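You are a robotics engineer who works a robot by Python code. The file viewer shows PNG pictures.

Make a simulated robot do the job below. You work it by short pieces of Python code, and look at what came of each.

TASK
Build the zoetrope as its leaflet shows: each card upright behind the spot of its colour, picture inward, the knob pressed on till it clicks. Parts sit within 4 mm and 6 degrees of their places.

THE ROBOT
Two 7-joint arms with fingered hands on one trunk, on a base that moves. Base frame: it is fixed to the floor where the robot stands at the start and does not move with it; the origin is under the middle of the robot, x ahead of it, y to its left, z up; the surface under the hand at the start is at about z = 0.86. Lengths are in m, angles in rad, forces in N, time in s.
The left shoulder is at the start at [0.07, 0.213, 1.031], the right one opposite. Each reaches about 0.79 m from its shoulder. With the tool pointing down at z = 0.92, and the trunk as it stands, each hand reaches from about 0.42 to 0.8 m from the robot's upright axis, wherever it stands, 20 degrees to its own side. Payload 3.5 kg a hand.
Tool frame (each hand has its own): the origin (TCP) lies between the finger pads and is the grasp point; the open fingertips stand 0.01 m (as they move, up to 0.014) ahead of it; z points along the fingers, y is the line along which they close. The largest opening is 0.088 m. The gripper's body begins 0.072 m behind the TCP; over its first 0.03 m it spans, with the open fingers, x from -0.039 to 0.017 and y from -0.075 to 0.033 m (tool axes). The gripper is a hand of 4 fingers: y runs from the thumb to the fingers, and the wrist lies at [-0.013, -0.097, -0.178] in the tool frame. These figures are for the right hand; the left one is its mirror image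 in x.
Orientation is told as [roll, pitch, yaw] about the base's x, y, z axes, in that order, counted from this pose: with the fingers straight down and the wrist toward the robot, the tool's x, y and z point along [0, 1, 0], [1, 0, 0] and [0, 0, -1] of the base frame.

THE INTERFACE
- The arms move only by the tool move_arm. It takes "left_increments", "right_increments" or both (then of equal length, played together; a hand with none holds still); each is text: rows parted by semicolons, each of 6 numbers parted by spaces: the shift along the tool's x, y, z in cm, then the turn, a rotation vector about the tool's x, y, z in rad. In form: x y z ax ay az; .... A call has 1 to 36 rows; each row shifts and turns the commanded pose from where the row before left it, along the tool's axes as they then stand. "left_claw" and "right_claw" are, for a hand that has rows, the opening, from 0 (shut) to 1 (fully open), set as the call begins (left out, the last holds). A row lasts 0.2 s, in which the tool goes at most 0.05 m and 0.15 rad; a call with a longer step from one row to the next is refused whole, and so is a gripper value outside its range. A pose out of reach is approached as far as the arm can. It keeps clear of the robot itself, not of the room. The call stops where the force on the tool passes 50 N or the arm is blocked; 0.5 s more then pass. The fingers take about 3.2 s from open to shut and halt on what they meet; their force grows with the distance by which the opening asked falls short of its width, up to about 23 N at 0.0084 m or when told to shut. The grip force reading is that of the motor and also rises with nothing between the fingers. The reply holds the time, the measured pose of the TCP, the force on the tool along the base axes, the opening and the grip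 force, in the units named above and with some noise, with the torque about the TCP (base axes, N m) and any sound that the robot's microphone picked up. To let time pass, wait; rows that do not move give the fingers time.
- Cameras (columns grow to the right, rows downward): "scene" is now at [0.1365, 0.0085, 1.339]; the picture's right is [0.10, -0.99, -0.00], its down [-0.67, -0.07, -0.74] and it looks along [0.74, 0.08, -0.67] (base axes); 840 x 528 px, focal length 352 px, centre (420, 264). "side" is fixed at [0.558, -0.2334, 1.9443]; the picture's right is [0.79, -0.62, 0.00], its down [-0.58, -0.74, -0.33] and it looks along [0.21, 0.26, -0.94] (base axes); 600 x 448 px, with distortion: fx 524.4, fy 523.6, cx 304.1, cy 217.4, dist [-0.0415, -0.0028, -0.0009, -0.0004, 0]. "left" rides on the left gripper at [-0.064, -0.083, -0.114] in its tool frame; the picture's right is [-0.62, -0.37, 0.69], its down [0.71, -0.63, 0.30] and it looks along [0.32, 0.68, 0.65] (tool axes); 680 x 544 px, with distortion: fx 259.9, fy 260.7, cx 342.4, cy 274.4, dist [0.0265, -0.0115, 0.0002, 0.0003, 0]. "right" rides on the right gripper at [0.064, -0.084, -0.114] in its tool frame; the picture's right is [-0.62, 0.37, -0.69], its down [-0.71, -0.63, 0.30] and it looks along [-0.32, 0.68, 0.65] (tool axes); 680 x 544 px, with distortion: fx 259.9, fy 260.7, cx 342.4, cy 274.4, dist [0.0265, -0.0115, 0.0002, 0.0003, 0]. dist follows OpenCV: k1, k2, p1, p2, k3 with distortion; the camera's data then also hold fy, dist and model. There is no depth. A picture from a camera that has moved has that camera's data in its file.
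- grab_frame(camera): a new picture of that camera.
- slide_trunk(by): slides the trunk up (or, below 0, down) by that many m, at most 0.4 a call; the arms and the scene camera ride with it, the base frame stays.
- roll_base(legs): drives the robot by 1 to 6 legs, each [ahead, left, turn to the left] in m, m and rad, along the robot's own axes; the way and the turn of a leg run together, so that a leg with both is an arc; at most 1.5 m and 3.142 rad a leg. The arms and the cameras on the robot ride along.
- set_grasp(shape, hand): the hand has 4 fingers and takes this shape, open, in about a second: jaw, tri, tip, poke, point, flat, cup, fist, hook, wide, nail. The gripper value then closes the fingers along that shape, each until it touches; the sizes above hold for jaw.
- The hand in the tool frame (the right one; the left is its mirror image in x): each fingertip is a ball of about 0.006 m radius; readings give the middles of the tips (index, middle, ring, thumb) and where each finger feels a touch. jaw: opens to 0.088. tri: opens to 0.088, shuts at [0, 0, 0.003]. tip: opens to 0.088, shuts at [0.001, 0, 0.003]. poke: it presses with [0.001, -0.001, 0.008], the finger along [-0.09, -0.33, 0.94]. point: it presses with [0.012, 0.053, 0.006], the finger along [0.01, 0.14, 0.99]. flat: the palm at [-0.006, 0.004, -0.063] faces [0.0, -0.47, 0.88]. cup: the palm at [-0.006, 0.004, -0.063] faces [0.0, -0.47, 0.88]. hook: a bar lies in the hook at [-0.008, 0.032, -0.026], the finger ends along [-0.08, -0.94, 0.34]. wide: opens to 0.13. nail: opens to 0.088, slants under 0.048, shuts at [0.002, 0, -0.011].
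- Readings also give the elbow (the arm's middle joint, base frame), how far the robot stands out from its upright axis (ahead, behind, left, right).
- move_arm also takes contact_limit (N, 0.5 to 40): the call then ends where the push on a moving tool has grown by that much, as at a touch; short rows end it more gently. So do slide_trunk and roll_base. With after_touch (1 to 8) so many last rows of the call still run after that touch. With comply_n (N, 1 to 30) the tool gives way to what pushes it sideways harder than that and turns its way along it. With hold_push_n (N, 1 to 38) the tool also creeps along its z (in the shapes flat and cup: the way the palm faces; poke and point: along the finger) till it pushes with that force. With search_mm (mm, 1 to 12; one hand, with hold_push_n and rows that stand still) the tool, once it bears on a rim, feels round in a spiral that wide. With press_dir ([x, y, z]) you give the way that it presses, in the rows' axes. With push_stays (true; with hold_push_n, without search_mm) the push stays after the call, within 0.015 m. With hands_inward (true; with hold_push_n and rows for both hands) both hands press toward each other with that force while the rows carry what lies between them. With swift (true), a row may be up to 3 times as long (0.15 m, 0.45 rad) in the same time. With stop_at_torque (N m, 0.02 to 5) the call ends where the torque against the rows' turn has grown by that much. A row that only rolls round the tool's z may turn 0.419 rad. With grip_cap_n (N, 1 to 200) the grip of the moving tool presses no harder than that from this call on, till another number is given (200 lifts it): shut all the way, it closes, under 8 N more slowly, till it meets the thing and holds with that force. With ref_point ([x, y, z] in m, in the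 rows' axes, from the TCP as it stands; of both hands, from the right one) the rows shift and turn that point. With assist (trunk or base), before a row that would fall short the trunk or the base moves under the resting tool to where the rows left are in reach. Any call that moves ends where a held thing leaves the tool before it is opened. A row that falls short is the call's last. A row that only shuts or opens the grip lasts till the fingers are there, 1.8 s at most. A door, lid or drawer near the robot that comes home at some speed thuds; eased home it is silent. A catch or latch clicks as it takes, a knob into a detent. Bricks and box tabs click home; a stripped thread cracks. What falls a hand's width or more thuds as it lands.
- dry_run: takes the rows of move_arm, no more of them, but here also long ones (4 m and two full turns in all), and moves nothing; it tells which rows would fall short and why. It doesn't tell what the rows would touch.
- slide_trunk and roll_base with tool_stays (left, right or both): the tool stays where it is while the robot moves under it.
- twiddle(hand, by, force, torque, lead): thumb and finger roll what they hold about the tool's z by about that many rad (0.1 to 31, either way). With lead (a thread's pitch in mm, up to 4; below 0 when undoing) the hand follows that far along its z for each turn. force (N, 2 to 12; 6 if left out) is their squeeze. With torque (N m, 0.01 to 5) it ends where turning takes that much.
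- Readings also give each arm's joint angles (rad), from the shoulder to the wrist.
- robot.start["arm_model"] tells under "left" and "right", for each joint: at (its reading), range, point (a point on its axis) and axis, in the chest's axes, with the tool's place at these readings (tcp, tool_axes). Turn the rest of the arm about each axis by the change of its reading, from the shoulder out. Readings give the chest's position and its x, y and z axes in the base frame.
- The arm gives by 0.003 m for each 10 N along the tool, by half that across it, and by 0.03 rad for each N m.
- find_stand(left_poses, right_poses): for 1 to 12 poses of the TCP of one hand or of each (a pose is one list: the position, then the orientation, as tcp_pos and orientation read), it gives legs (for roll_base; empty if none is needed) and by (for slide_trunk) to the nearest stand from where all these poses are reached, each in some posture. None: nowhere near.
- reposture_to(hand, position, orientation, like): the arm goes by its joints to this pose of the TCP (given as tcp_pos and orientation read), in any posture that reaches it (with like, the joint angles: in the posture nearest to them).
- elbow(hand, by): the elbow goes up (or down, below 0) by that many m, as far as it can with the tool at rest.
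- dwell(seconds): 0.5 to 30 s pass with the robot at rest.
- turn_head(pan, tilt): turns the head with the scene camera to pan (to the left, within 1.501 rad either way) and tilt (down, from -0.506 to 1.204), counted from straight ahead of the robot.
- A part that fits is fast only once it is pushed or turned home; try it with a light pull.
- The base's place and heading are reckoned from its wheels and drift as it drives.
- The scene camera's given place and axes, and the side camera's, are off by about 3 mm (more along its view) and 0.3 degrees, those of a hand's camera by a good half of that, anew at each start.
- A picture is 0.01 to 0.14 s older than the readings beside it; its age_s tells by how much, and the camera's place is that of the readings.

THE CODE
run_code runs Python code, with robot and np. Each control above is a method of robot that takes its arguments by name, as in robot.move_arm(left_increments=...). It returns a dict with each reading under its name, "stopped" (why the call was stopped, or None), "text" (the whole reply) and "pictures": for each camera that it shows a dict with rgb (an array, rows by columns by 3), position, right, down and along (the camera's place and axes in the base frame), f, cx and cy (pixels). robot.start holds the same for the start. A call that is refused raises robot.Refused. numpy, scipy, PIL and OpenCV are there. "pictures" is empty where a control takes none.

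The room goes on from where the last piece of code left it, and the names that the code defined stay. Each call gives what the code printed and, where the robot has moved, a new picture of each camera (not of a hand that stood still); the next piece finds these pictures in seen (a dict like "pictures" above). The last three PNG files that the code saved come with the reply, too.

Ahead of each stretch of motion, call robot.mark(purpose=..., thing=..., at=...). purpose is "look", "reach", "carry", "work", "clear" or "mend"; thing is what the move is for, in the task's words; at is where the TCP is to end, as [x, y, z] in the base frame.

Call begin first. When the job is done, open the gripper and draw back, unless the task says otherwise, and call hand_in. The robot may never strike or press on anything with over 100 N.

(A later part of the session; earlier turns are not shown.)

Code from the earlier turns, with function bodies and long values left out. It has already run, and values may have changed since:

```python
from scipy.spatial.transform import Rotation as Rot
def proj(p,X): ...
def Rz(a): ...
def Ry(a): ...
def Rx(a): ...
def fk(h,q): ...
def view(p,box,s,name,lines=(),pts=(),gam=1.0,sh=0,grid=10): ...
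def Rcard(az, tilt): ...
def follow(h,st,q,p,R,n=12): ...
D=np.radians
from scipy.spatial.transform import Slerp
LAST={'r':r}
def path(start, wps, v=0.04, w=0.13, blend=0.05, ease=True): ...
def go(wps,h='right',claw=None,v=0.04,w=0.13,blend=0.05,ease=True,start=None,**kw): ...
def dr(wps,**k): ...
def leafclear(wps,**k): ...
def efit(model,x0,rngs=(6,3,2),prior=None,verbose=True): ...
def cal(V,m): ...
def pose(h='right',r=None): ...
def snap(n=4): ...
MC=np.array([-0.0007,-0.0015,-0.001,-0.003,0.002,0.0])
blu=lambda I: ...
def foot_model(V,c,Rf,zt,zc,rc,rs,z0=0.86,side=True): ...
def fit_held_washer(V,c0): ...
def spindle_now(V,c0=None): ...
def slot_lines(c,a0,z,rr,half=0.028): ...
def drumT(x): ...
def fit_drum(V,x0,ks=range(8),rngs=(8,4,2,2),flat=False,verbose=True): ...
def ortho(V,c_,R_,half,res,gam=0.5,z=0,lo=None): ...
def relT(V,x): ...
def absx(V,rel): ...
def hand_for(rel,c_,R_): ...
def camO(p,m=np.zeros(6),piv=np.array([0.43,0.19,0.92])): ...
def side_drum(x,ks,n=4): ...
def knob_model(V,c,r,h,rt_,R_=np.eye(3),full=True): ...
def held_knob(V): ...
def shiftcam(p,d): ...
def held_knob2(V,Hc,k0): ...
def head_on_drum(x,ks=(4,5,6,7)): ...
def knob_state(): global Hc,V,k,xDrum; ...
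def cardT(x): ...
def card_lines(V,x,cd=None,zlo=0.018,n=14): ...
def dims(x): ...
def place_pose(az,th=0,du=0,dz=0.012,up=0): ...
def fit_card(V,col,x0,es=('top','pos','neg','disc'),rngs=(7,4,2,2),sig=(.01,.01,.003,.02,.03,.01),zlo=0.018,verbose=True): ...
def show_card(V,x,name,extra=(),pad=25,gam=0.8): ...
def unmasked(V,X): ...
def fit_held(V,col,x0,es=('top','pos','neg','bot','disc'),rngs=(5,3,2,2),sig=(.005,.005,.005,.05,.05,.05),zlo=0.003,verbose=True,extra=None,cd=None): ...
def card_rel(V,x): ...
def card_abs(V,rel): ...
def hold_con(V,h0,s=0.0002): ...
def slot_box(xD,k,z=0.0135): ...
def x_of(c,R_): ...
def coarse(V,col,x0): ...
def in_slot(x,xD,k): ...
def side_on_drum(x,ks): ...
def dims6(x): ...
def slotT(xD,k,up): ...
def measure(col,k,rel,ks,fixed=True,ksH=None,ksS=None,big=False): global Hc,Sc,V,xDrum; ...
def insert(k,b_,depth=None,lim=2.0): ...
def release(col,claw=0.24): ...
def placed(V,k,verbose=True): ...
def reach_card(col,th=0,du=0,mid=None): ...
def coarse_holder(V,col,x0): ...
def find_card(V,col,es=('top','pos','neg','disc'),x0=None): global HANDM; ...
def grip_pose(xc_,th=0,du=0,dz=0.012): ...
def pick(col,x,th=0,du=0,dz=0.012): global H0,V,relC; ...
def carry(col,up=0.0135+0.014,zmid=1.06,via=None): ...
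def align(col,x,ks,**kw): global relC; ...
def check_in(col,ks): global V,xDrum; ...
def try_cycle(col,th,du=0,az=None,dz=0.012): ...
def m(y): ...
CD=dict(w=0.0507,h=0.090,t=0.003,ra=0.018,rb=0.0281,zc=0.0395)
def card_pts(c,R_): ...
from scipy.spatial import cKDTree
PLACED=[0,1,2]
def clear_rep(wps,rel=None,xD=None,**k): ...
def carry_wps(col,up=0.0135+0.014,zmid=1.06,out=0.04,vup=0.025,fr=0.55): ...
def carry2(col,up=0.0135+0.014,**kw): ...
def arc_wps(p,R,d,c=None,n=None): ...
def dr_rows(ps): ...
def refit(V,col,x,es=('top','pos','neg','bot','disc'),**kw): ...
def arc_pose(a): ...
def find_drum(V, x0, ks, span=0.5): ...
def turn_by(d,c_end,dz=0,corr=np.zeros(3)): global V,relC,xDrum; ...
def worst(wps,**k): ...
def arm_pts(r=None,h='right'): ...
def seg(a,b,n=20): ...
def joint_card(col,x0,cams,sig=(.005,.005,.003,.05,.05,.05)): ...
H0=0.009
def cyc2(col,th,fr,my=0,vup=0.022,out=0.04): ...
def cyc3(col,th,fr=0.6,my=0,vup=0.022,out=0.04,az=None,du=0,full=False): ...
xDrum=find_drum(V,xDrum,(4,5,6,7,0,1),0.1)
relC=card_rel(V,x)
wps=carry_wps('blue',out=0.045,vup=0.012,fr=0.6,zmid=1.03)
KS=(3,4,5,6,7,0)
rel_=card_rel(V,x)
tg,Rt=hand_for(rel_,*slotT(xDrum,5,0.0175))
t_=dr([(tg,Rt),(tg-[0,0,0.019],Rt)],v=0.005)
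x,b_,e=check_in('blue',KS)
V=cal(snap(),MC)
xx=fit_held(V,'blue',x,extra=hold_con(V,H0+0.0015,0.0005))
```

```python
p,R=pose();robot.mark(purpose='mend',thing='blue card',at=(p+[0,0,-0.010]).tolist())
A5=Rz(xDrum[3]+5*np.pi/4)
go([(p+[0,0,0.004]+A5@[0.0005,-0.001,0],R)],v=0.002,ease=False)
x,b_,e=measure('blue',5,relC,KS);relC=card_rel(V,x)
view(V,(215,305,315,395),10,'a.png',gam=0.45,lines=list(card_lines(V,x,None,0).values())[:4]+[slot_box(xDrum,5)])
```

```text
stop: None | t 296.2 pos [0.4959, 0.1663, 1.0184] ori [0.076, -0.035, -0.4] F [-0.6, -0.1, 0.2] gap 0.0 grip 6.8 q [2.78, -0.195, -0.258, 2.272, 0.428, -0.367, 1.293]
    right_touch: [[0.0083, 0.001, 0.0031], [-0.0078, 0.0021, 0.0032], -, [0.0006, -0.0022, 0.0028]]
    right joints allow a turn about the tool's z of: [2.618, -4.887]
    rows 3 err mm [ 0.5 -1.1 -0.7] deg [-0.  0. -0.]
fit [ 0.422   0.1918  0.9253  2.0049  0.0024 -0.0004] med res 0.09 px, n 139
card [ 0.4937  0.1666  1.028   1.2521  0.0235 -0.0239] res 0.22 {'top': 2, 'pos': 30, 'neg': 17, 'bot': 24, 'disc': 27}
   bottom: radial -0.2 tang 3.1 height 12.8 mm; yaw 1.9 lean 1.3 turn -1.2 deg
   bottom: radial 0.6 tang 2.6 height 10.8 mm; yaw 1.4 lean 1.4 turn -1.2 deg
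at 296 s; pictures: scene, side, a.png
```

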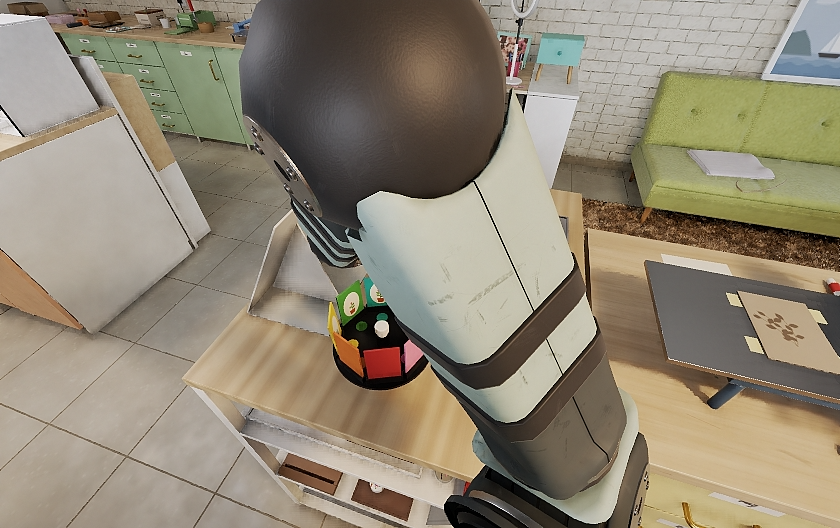

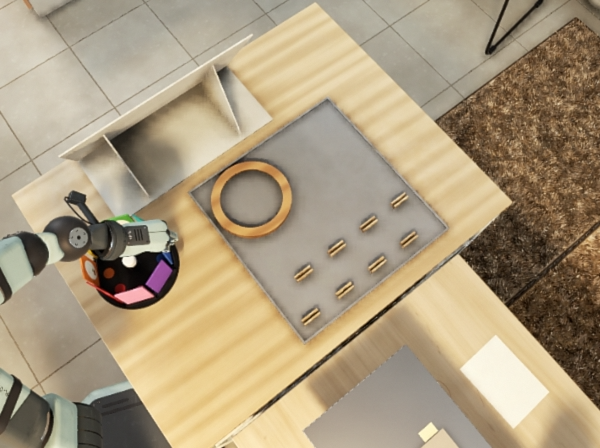

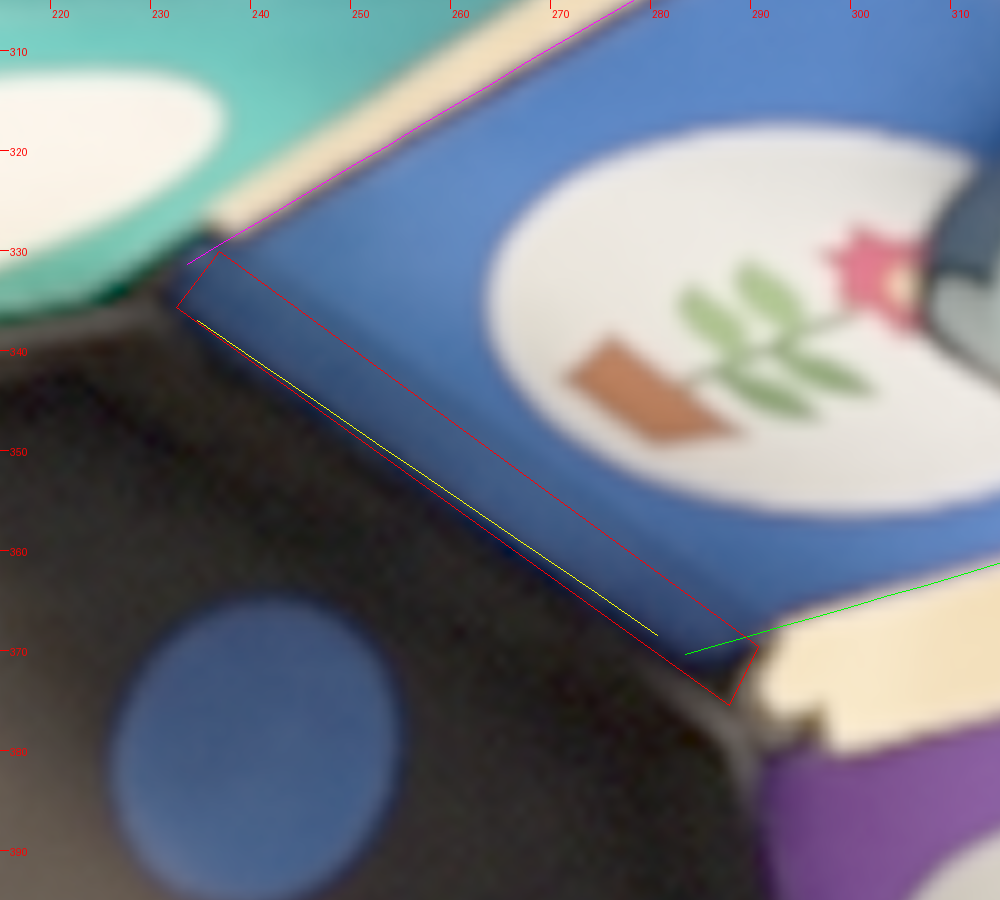

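```python
p,R=pose()
go([(p+[0,0,0.0035]+A5@[0.0,-0.001,0],Rz(D(-1.2))@R)],v=0.002,ease=False)
x,b_,e=measure('blue',5,relC,KS);relC=card_rel(V,x)
view(V,(215,305,315,395),10,'a.png',gam=0.45,lines=list(card_lines(V,x,None,0).values())[:4]+[slot_box(xDrum,5)])
```

```text
stop: None | t 296.9 pos [0.4938, 0.1653, 1.0212] ori [0.075, -0.035, -0.417] F [0.3, 0.4, -0.2] gap 0.0 grip 6.8 q [2.791, -0.201, -0.255, 2.271, 0.433, -0.391, 1.3]
    right_touch: [[0.0072, 0.0003, 0.0029], [-0.0091, 0.0023, 0.0029], -, [0.0012, -0.0014, 0.0028]]
    right joints allow a turn about the tool's z of: [2.618, -4.887]
    rows 2 err mm [-1.8 -0.1 -0.7] deg [-0.05  0.02  0.22]
fit [ 0.4217  0.1924  0.9243  2.0051  0.0033 -0.    ] med res 0.09 px, n 139
card [ 0.4916  0.1655  1.0308  1.2396  0.0269 -0.0356] res 0.18 {'top': 2, 'pos': 30, 'neg': 17, 'bot': 24, 'disc': 27}
   bottom: radial -1.6 tang 2.0 height 16.6 mm; yaw 1.1 lean 1.5 turn -1.9 deg
   bottom: radial -0.8 tang 1.4 height 14.6 mm; yaw 0.7 lean 1.5 turn -1.7 deg
at 297 s; pictures: scene, right, side, a.png
```

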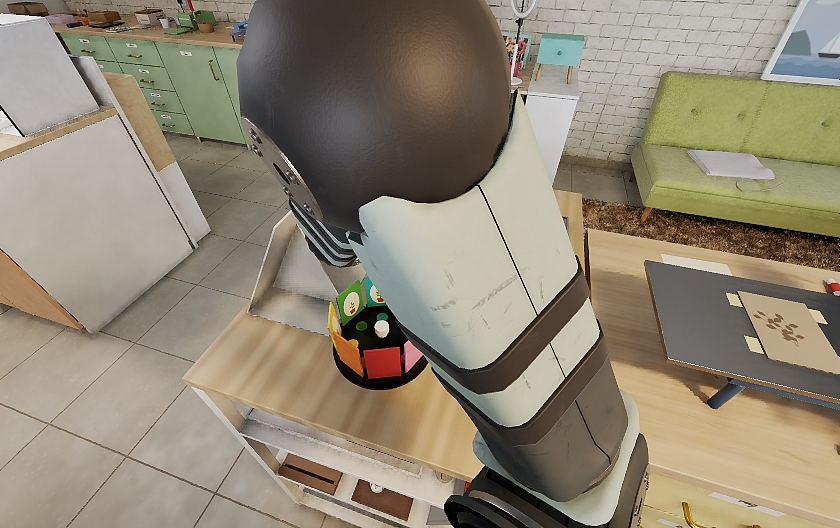

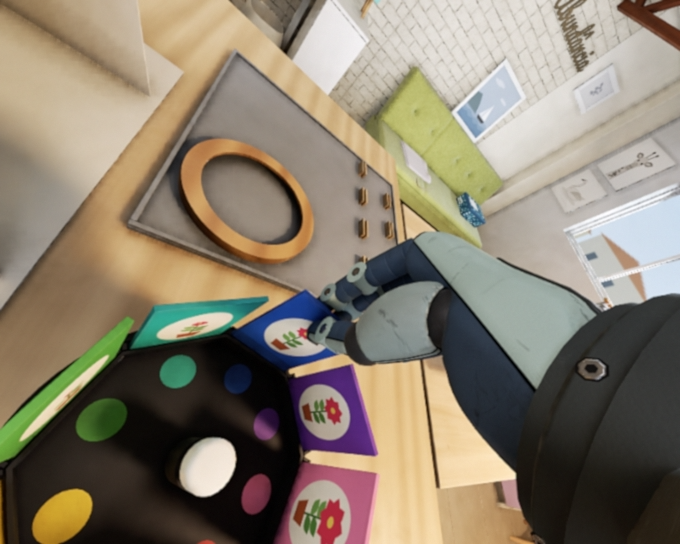

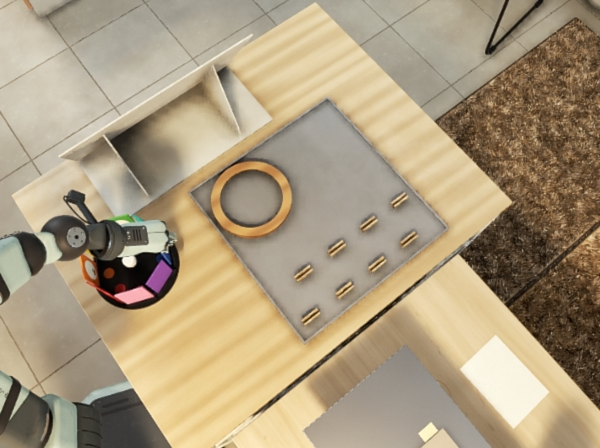

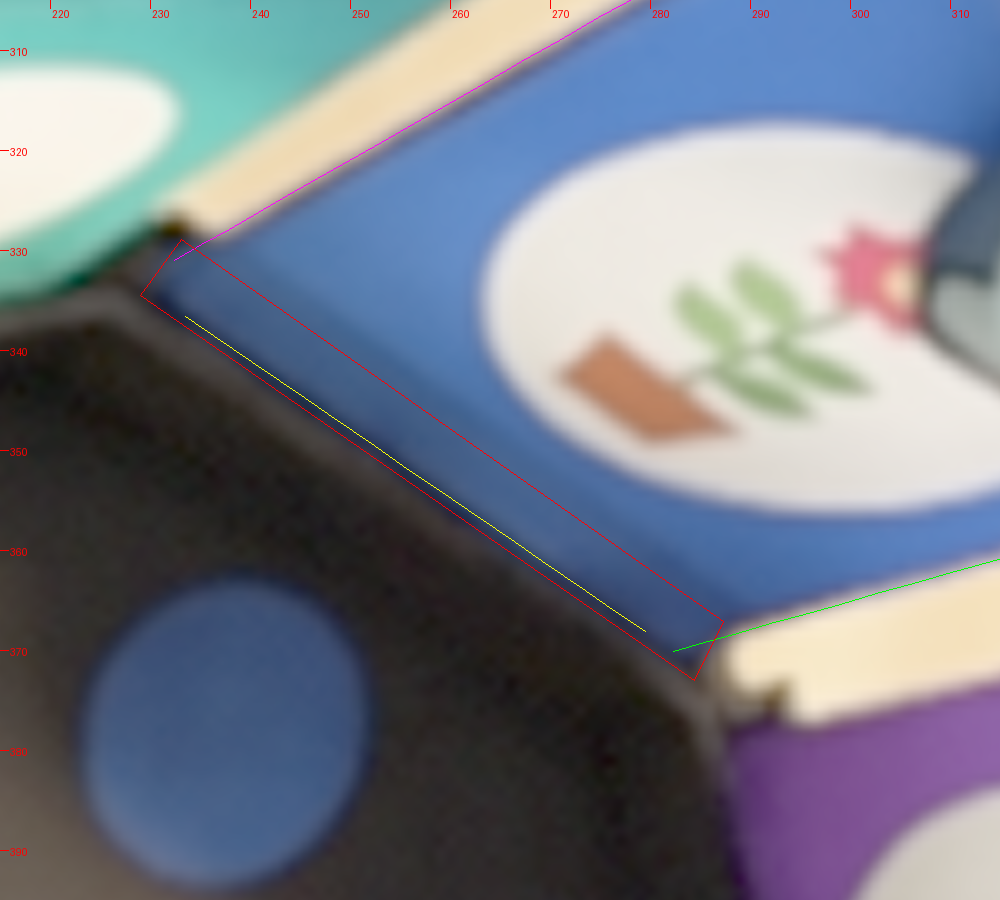

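```python
p,R=pose();c,R_=cardT(x);bot=c-R_[:,2]*CD['h'];o3=A5@[0.0014,-0.0016,0]
Rs=slotT(xDrum,5,0)[1];dR=Rs@R_.T
w=[(p+o3+[0,0,-0.0002],R),(p+o3+[0,0,-0.007],R),(bot+o3+[0,0,-0.0162]+dR@(p-bot),dR@R)]
robot.mark(purpose='carry',thing='blue card',at=w[-1][0].tolist())
r=go(w,v=0.0018,ease=False,blend=0.0003,contact_limit=1.8)
x,b_,e=check_in('blue',KS)
```

```text
stop: None | t 299.5 pos [0.4961, 0.1692, 1.0052] ori [0.042, -0.063, -0.436] F [-1.0, -0.5, 0.1] gap 0.0 grip 7.1 q [2.707, -0.215, -0.237, 2.241, 0.454, -0.401, 1.347]
    right_touch: [[0.0073, 0.0011, 0.003], [-0.008, 0.002, 0.0026], -, [0.0011, -0.0019, 0.0025]]
    right joints allow a turn about the tool's z of: [2.618, -4.887]
    rows 11 err mm [2.6 2.5 0.1] deg [ 0.05  0.09 -0.07]
fit [0.4236 0.1928 0.9252 2.0037 0.0058 0.0015] med res 0.10 px, n 133
if rigid:
   bottom: radial -0.4 tang 2.7 height -0.2 mm; yaw 0.0 lean -0.1 turn 0.3 deg
card [0.4942 0.1693 1.0146 1.2234 0.0165 0.0192] res 0.19 {'top': 2, 'pos': 30, 'neg': 14, 'disc': 28}
   bottom: radial -1.1 tang 0.6 height -0.4 mm; yaw 0.3 lean 0.7 turn 1.4 deg
at 300 s; pictures: scene, right, side, a.png
```

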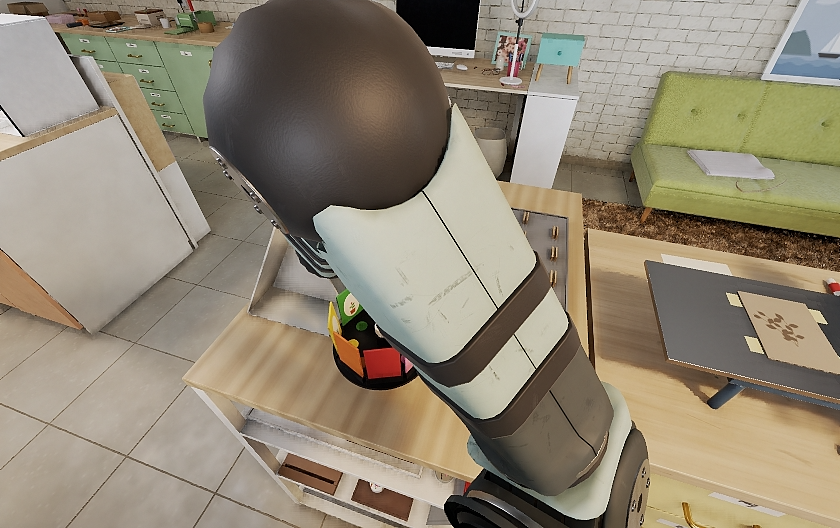

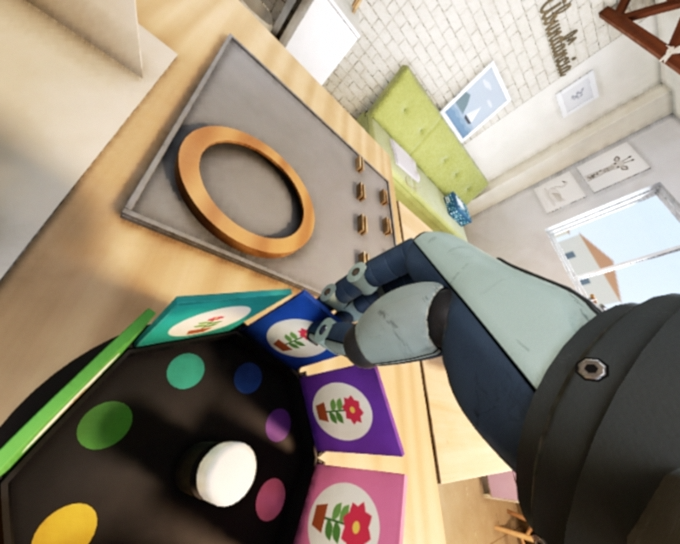

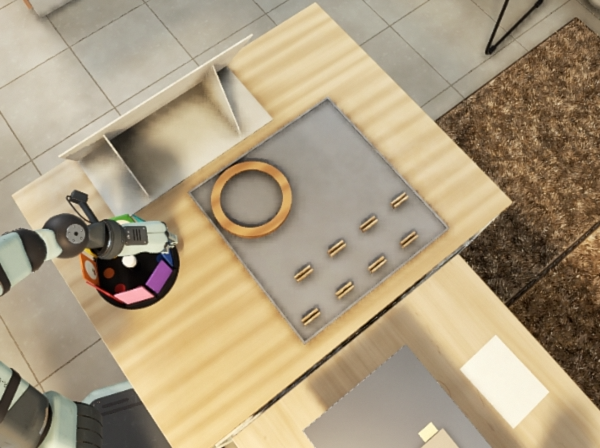

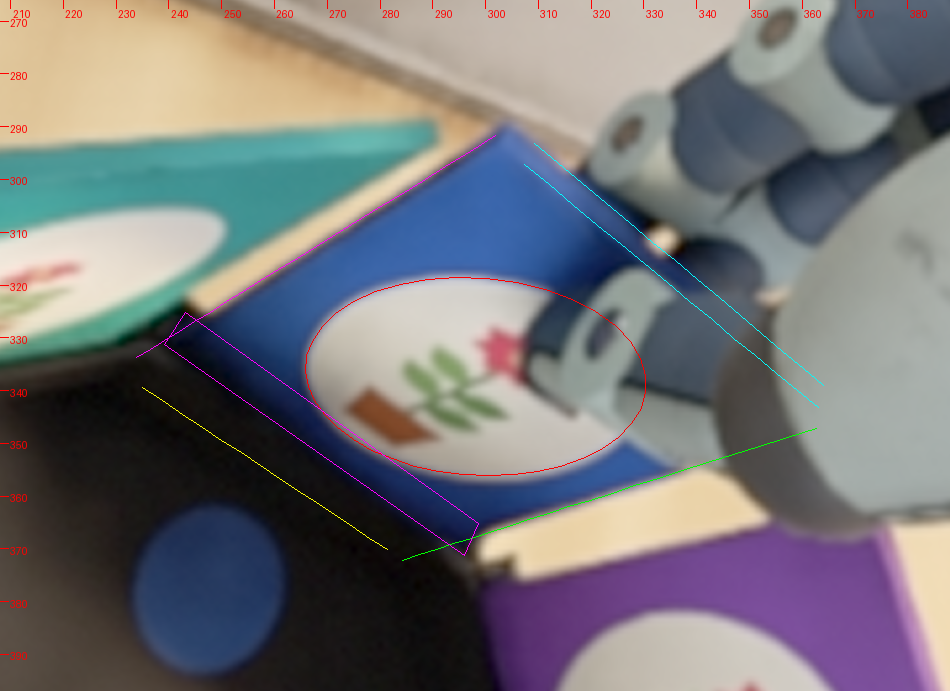

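```python
Vr2=V
release('blue');PLACED.append(5)
V=cal(snap(),MC);xDrum=find_drum(V,xDrum,KS,0.1)
for k in (3,4,5): xr=placed(V,k)
view(V,(165,135,335,290),6,'a.png',gam=0.8,sh=0.8)
Sc=side_on_drum(xDrum,(1,2,3));view(Sc,(200,150,305,250),9,'b.png',sh=0.8)
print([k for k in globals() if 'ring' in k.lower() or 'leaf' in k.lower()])
import os;print([f for f in os.listdir('.')][:60])
```

```text
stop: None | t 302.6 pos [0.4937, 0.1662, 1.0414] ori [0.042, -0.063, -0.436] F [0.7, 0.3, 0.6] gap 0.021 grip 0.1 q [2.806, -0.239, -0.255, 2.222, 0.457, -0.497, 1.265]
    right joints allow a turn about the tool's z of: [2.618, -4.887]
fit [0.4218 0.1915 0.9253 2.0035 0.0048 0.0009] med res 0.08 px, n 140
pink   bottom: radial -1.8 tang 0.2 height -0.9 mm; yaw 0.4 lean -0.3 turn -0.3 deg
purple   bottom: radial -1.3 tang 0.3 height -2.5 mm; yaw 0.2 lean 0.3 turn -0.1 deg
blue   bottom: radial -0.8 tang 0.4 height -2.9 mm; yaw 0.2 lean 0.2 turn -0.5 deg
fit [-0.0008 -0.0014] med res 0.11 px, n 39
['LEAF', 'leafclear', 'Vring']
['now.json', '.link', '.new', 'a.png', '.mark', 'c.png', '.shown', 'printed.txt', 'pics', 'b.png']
at 303 s; pictures: scene, right, side, a.png, b.png
```

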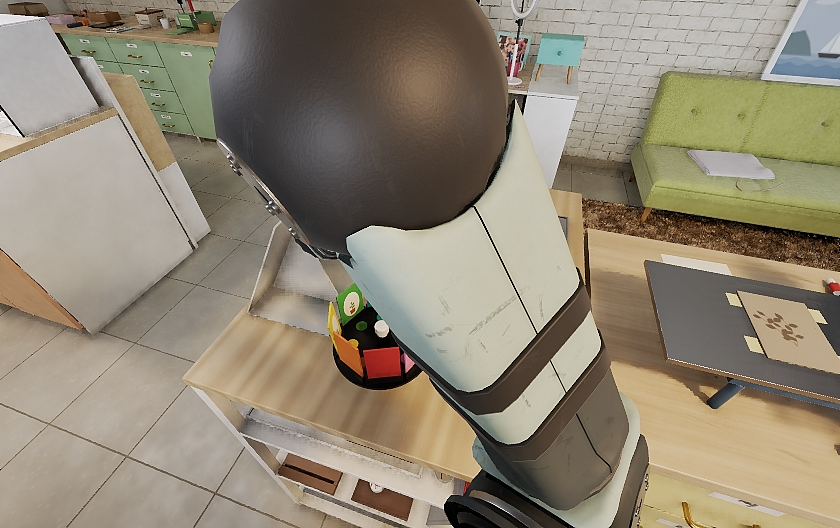

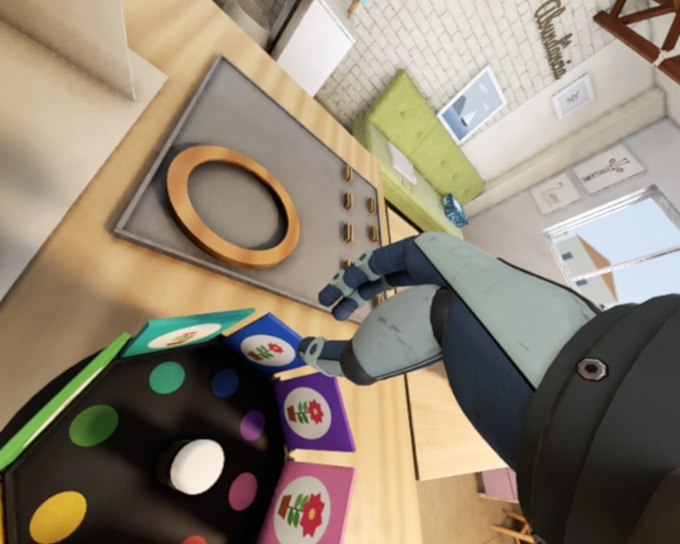

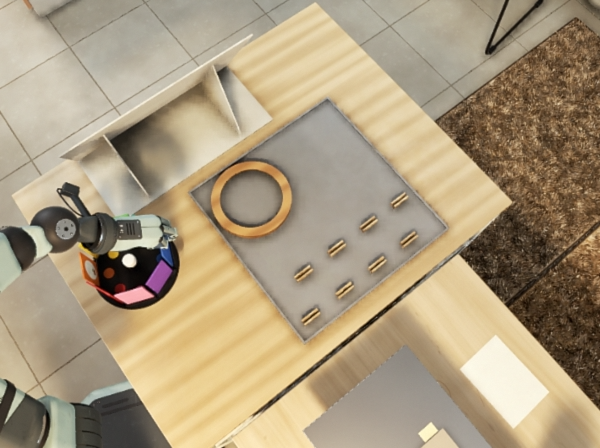

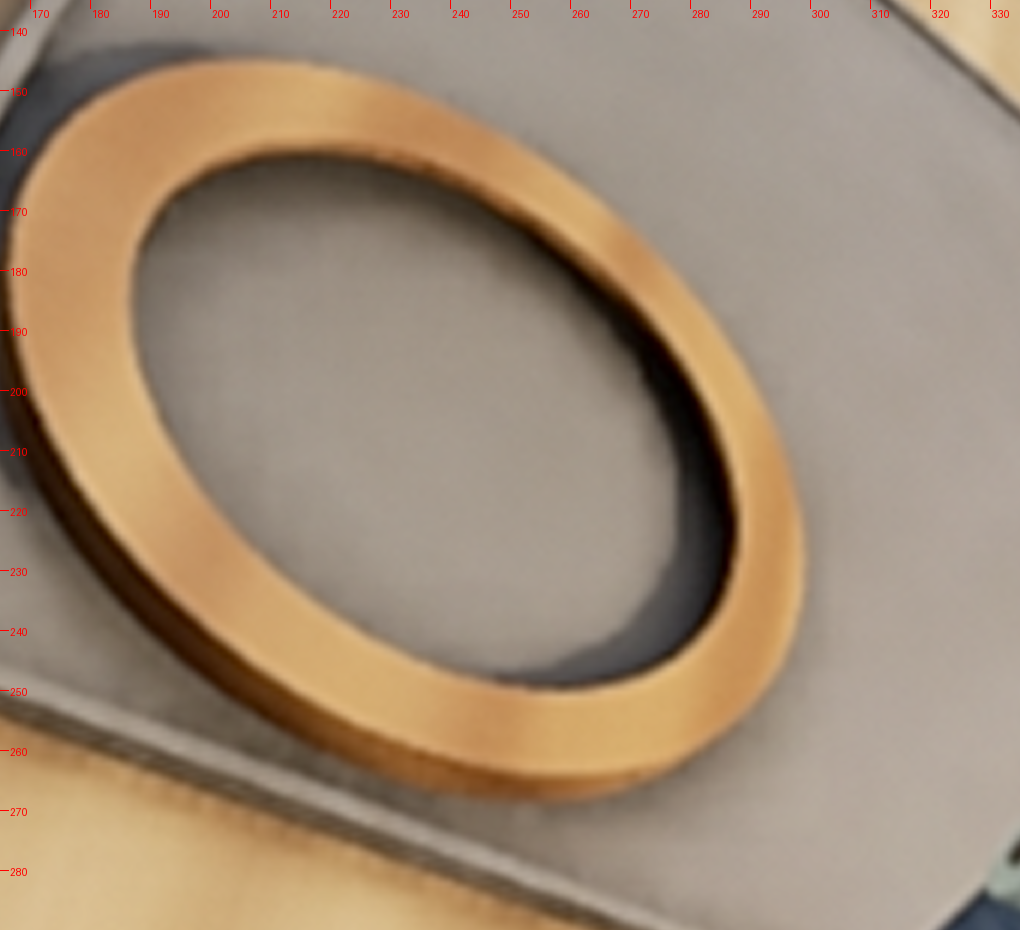

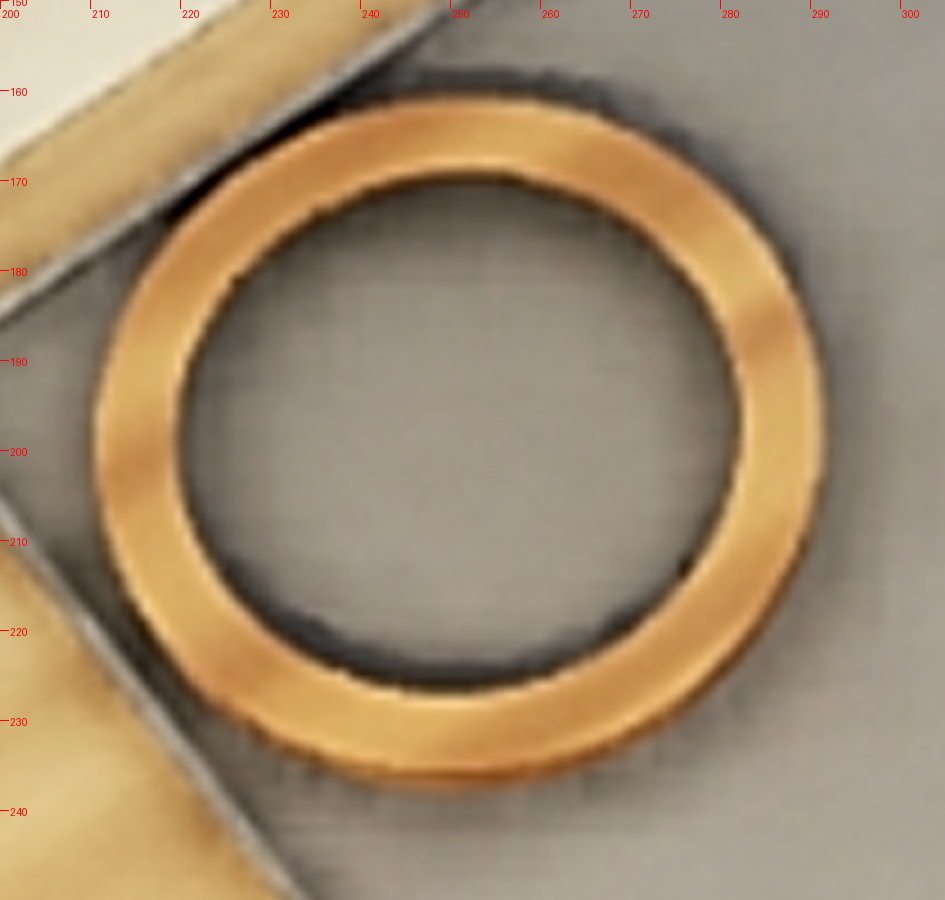

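```python
def arc_(c,r,a0,a1,n=40,R_=np.eye(3),z=0):
    a=np.linspace(D(a0),D(a1),n);return np.array(c)+np.c_[r*np.cos(a),r*np.sin(a),0*a+z]@R_.T
wood=lambda I:I[...,0]-I[...,2]
lum=lambda I:I.mean(-1)
def m(x):
    c=x[:3];o=[]
    for C_ in (V,):
        o+=[(C_,arc_(c,x[3],0,360,80),wood),(C_,arc_(c,x[4],0,360,80),wood)]
    o+=[(Sc,arc_(c,x[3],0,360,60),wood),(Sc,arc_(c,x[4],0,360,60),wood)]
    return o
xR=efit(m,[0.699,0.189,0.881,0.088,0.068],rngs=(5,3,2,2));print(xR)
L=[arc_(xR[:3],xR[3],0,360,80),arc_(xR[:3],xR[4],0,360,80),arc_(np.r_[xR[:2],0.8665],xR[3],90,270,80),arc_(xR[:3]-[0,0,0.004],xR[4],-90,90,80)]
view(V,(155,135,310,280),6.5,'a.png',gam=0.6,lines=L)
```

```text
fit [0.7    0.1879 0.879  0.0887 0.0679] med res 0.32 px, n 275
[0.7    0.1879 0.879  0.0887 0.0679]
at 303 s; pictures: a.png
```

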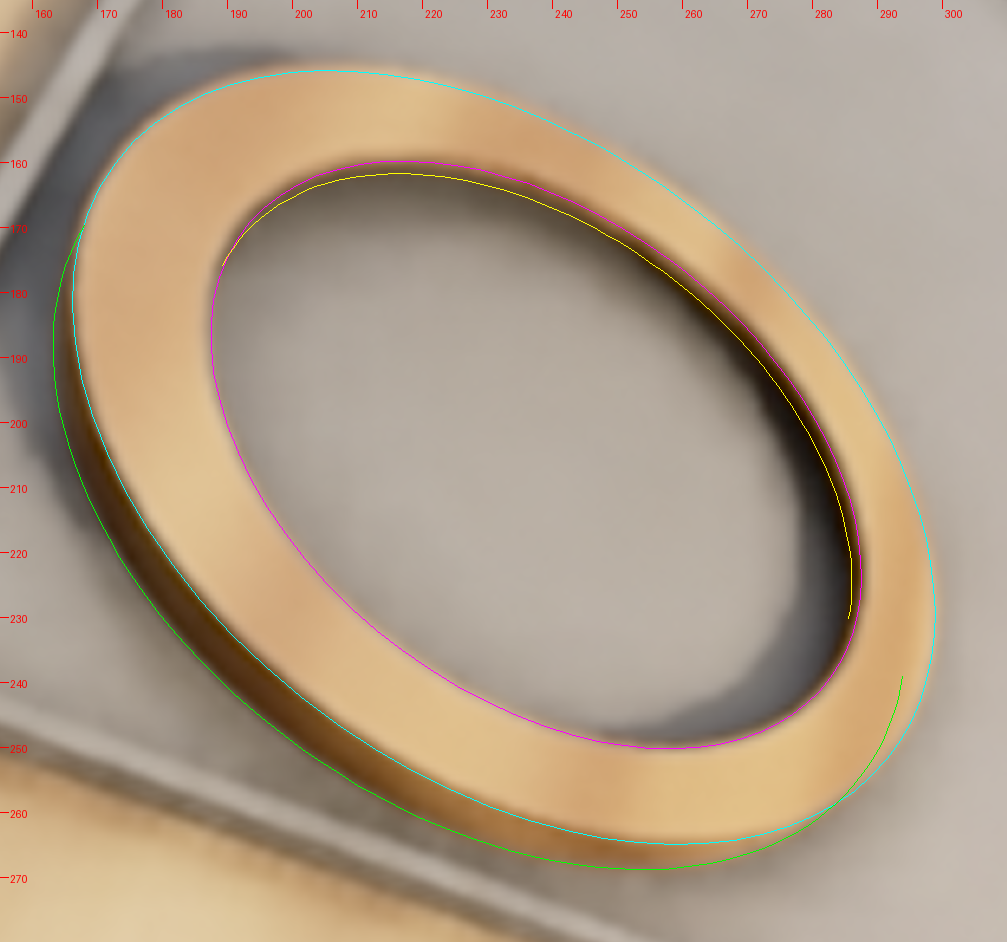

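```python
RM=0.078
def ring_grip(c,az,dz=-0.002):
    Rg=Rcard(D(az),0);return np.array(c)+Rz(D(az))@[RM,0,0]+[0,0,dz]-Rg@[0,-0.003,0],Rg
cR=np.array([0.700,0.188,0.880]);cT=np.r_[0.4228,0.191,1.0145+0.0045]
T=cKDTree(np.vstack([card_pts(*slotT(xDrum,j,0)) for j in PLACED]))
for a1,a2 in ((0,45),(20,70),(30,70),(45,70),(30,90),(60,70)):
    g,Rg=ring_grip(cR,a1);q,Rq=ring_grip(cT,a2);p,R=pose();S_=Slerp([0,1],Rot.from_matrix([R,Rg]))
    w1=[(np.r_[p[:2]*0.35+g[:2]*0.65,1.04],S_(0.7).as_matrix()),(g+[0,0,0.07],Rg),(g,Rg)]
    w2=[(g+[0,0,0.18],Rg),(q+[0,0,0.04],Rq),(q,Rq)]
    print(a1,a2,dr(w1+w2,blend=0.001,v=0.04,ease=False)[:150],round(leafclear(w1+w2),3))
    r=LAST['r'];st=np.array([r['chest position'][0],r['chest position'][1],1.221,r['chest position'][2]]);qq=np.array(r['right_joint angles']);dm=9
    for p_,R_ in path(pose(),w1,0.035,0.13,0.03)[1::2]:
        qq,e_,em=follow('right',st,qq,p_,R_,3);P,Rr,pts,axs=fk('right',qq);A=pts@Rz(st[2]).T+st[[0,1,3]];dm=min(dm,*[T.query(seg(A[i],A[j]))[0].min() for i,j in ((1,3),(3,4),(4,5),(5,6))])
    print('   arm axis to cards',round(dm,3),A[3].round(2),A[4].round(2))
```

```text
0 45 every row is in reach 0.056
   arm axis to cards 0.158 [0.45 0.1  1.23] [0.63 0.16 1.11]
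20 70 every row is in reach 0.029
   arm axis to cards 0.158 [0.46 0.1  1.23] [0.64 0.15 1.12]
30 70 every row is in reach 0.029
   arm axis to cards 0.158 [0.46 0.09 1.23] [0.65 0.14 1.12]
45 70 every row is in reach 0.029
   arm axis to cards 0.157 [0.48 0.07 1.22] [0.66 0.13 1.1 ]
30 90 every row is in reach 0.028
   arm axis to cards 0.158 [0.46 0.09 1.23] [0.65 0.14 1.12]
60 70 every row is in reach 0.022
   arm axis to cards 0.156 [0.49 0.05 1.21] [0.67 0.12 1.1 ]
at 303 s; pictures: scene, side
```

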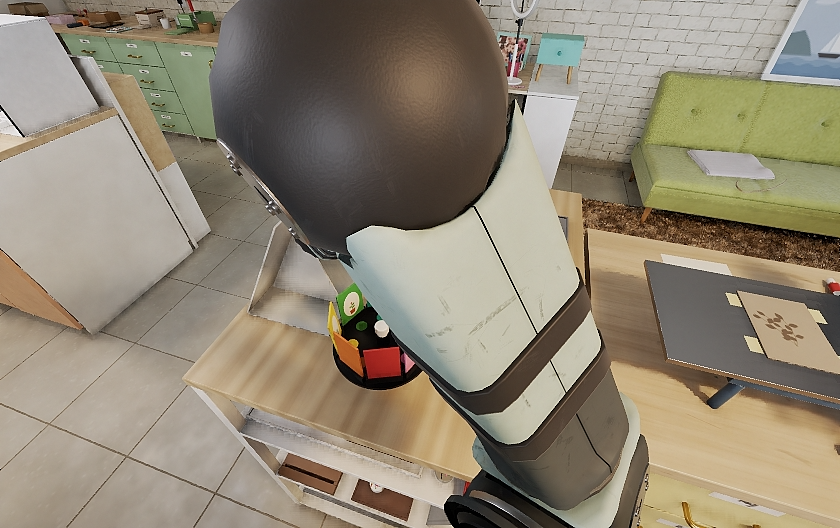

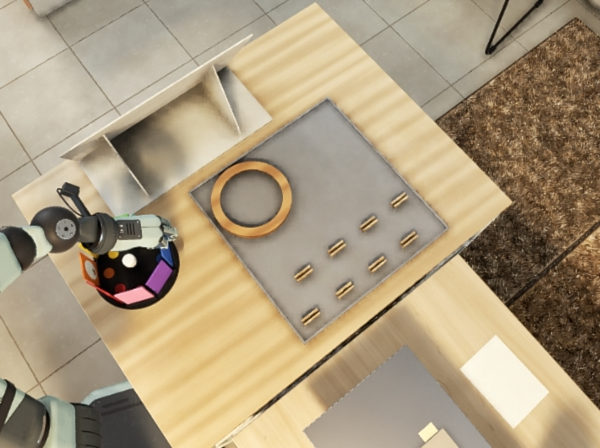

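```python
AZ1=10;g,Rg=ring_grip(cR,AZ1);p,R=pose();S_=Slerp([0,1],Rot.from_matrix([R,Rg]))
wps=[(p+[0.07,0.005,0.012],S_(0.25).as_matrix()),(np.r_[p[:2]*0.3+g[:2]*0.7,1.03],S_(0.75).as_matrix()),(g+[-0.005,0,0.065],Rg),(g+[0,0,0.027],Rg)]
worst(wps);t_=dr(wps+[(g,Rg)]);print(t_,leafclear(wps));assert t_.startswith('every')
robot.mark(purpose='reach',thing='ring',at=g.tolist());r=go(wps,claw=0.43,v=0.035);print(r['right_fingertips'])
V=cal(snap(),MC)
L=[arc_(cR,0.088,0,360,120),arc_(cR,0.068,0,360,120)]
view(V,(0,150,520,544),2,'a.png',gam=0.8,lines=[l[(proj(V,l)[:,1]<700)] for l in L])
```

```text
[-0.039  0.     0.012] 14.1 [0.4955 0.1663 1.0417]
   [0.02  0.    0.012] 16.6 [0.4955 0.1663 1.0417]
   [-0.039 -0.057  0.012] 18.2 [0.5501 0.1706 1.0496]
   [ 0.02  -0.057  0.012] 19.3 [0.5382 0.1695 1.0487]
every row is in reach 0.08504145785957053
stop: None | t 306.1 pos [0.7807, 0.2032, 0.904] ori [0.003, 0.002, 0.169] F [0.2, -0.7, -0.7] gap 0.036 grip 0.1 q [2.128, 0.545, -0.524, 1.19, 0.042, -0.25, 0.374]
    right joints allow a turn about the tool's z of: [1.047, -1.047]
    rows 12 err mm [ 0.9  1.1 -1. ] deg [ 0.15  0.14 -0.32]
[[0.0069, 0.024, 0.0031], [-0.0073, 0.0244, 0.0037], [-0.0206, -0.0058, -0.0462], [0.0004, -0.0246, 0.0033]]
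at 306 s; pictures: scene, right, side, a.png
```

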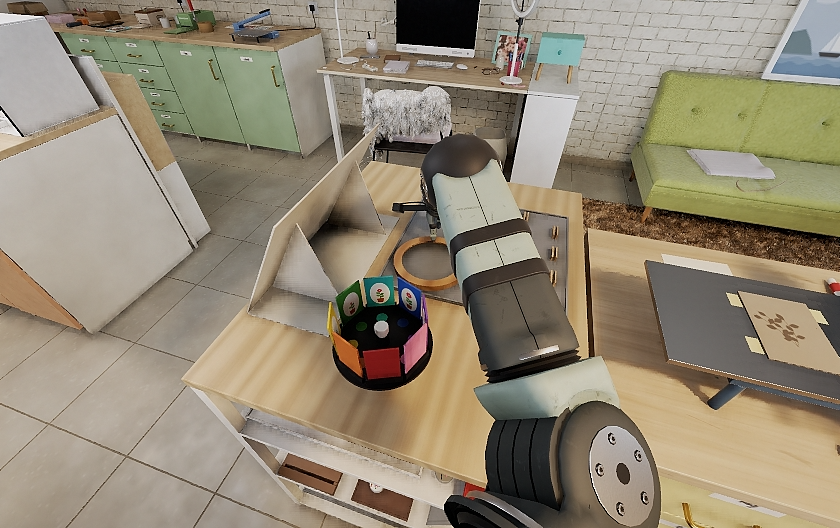

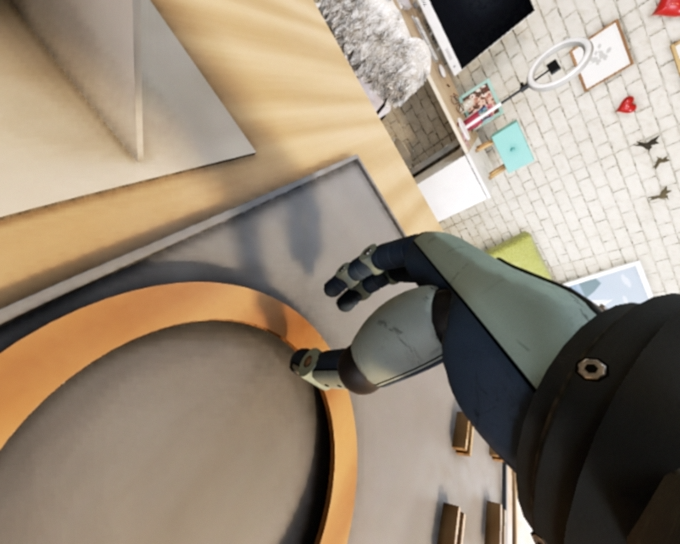

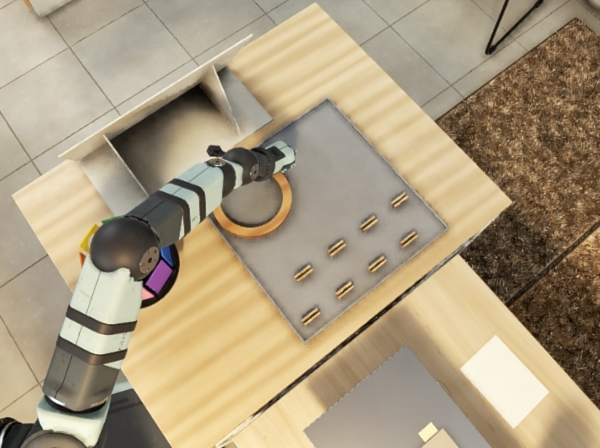

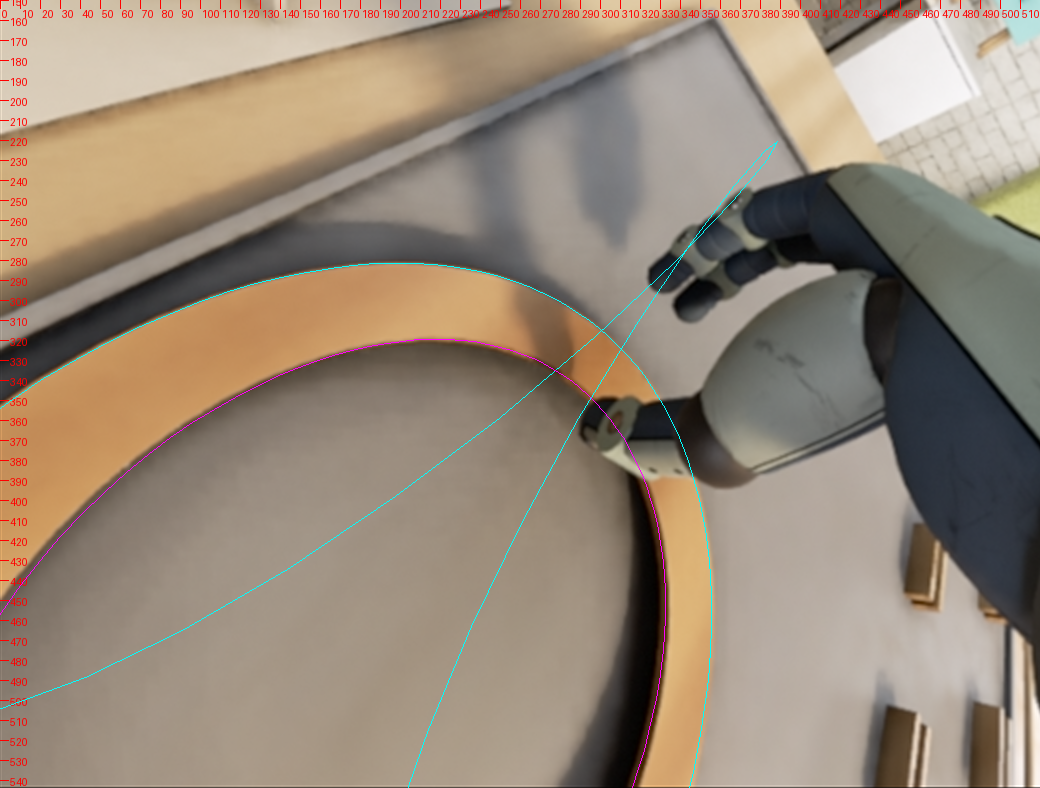

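```python
def ringT(x): return np.array(x[:3]),Rx(x[3])@Ry(x[4])
RO,RI=0.088,0.068
def ring_arcs(V,x,rngs=((-48,-22),(14,105)),ro=None,ri=None):
    c,R_=ringT(x);p,R=V['pose'];az=np.degrees(np.arctan2(*(p-np.array(V.get('c0',c)))[1::-1]))
    return [arc_(c,r_,az+a0,az+a1,int((a1-a0)/1.5),R_) for a0,a1 in rngs for r_ in (ro or RO,ri or RI)]
def fit_ring(V,x0,rngs=(6,3,2,2),arcs=((-48,-22),(14,105)),prior=None,verbose=True):
    V['c0']=np.array(x0[:3]);return efit(lambda x:[(V,l,wood,8) for l in ring_arcs(V,x,arcs)],x0,rngs=rngs,prior=prior,verbose=verbose)
xR=fit_ring(V,np.r_[cR,0,0])
xRf=efit(lambda x:[(V,l,wood,8) for l in ring_arcs(V,np.r_[x[:3],0,0],ri=x[3])],np.r_[cR,RI],rngs=(3,2,2))
xRf2=efit(lambda x:[(V,l,wood,8) for l in ring_arcs(V,x[:5],ri=x[5])],np.r_[xR,RI],rngs=(3,2,2))
c=xR[:3]
view(V,(290,400,370,490),10,'a.png',gam=0.45,lines=[arc_(c,RI,-50,-5),arc_(c-[0,0,0.004],RI,-50,-5),arc_(c-[0,0,0.0135],RI,-50,-5),arc_(c,RO,-50,-5)])
view(V,(215,275,315,365),10,'b.png',gam=0.6,lines=[arc_(c-[0,0,0.004],RI,15,25),arc_(c,RI,15,25)])
Hc=head_on_drum(xDrum,(5,6,7));L=[]
for k in range(8):
    c_,R_=slotT(xDrum,k,-0.0005);L.append(c_+np.array([[-CD['w']/2,0,0],[CD['w']/2,0,0]])@R_.T)
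view(Hc,(320,268,440,395),8,'c.png',gam=0.7,lines=L)
```

```text
fit [ 0.6986  0.1889  0.8777 -0.0022 -0.0601] med res 0.15 px, n 118
fit [0.6988 0.1882 0.8819 0.0684] med res 0.26 px, n 128
fit [ 0.6991  0.1897  0.8747 -0.0172 -0.0891  0.0675] med res 0.18 px, n 130
fit [ 0.    -0.001] med res 0.15 px, n 48
at 306 s; pictures: a.png, b.png, c.png
```

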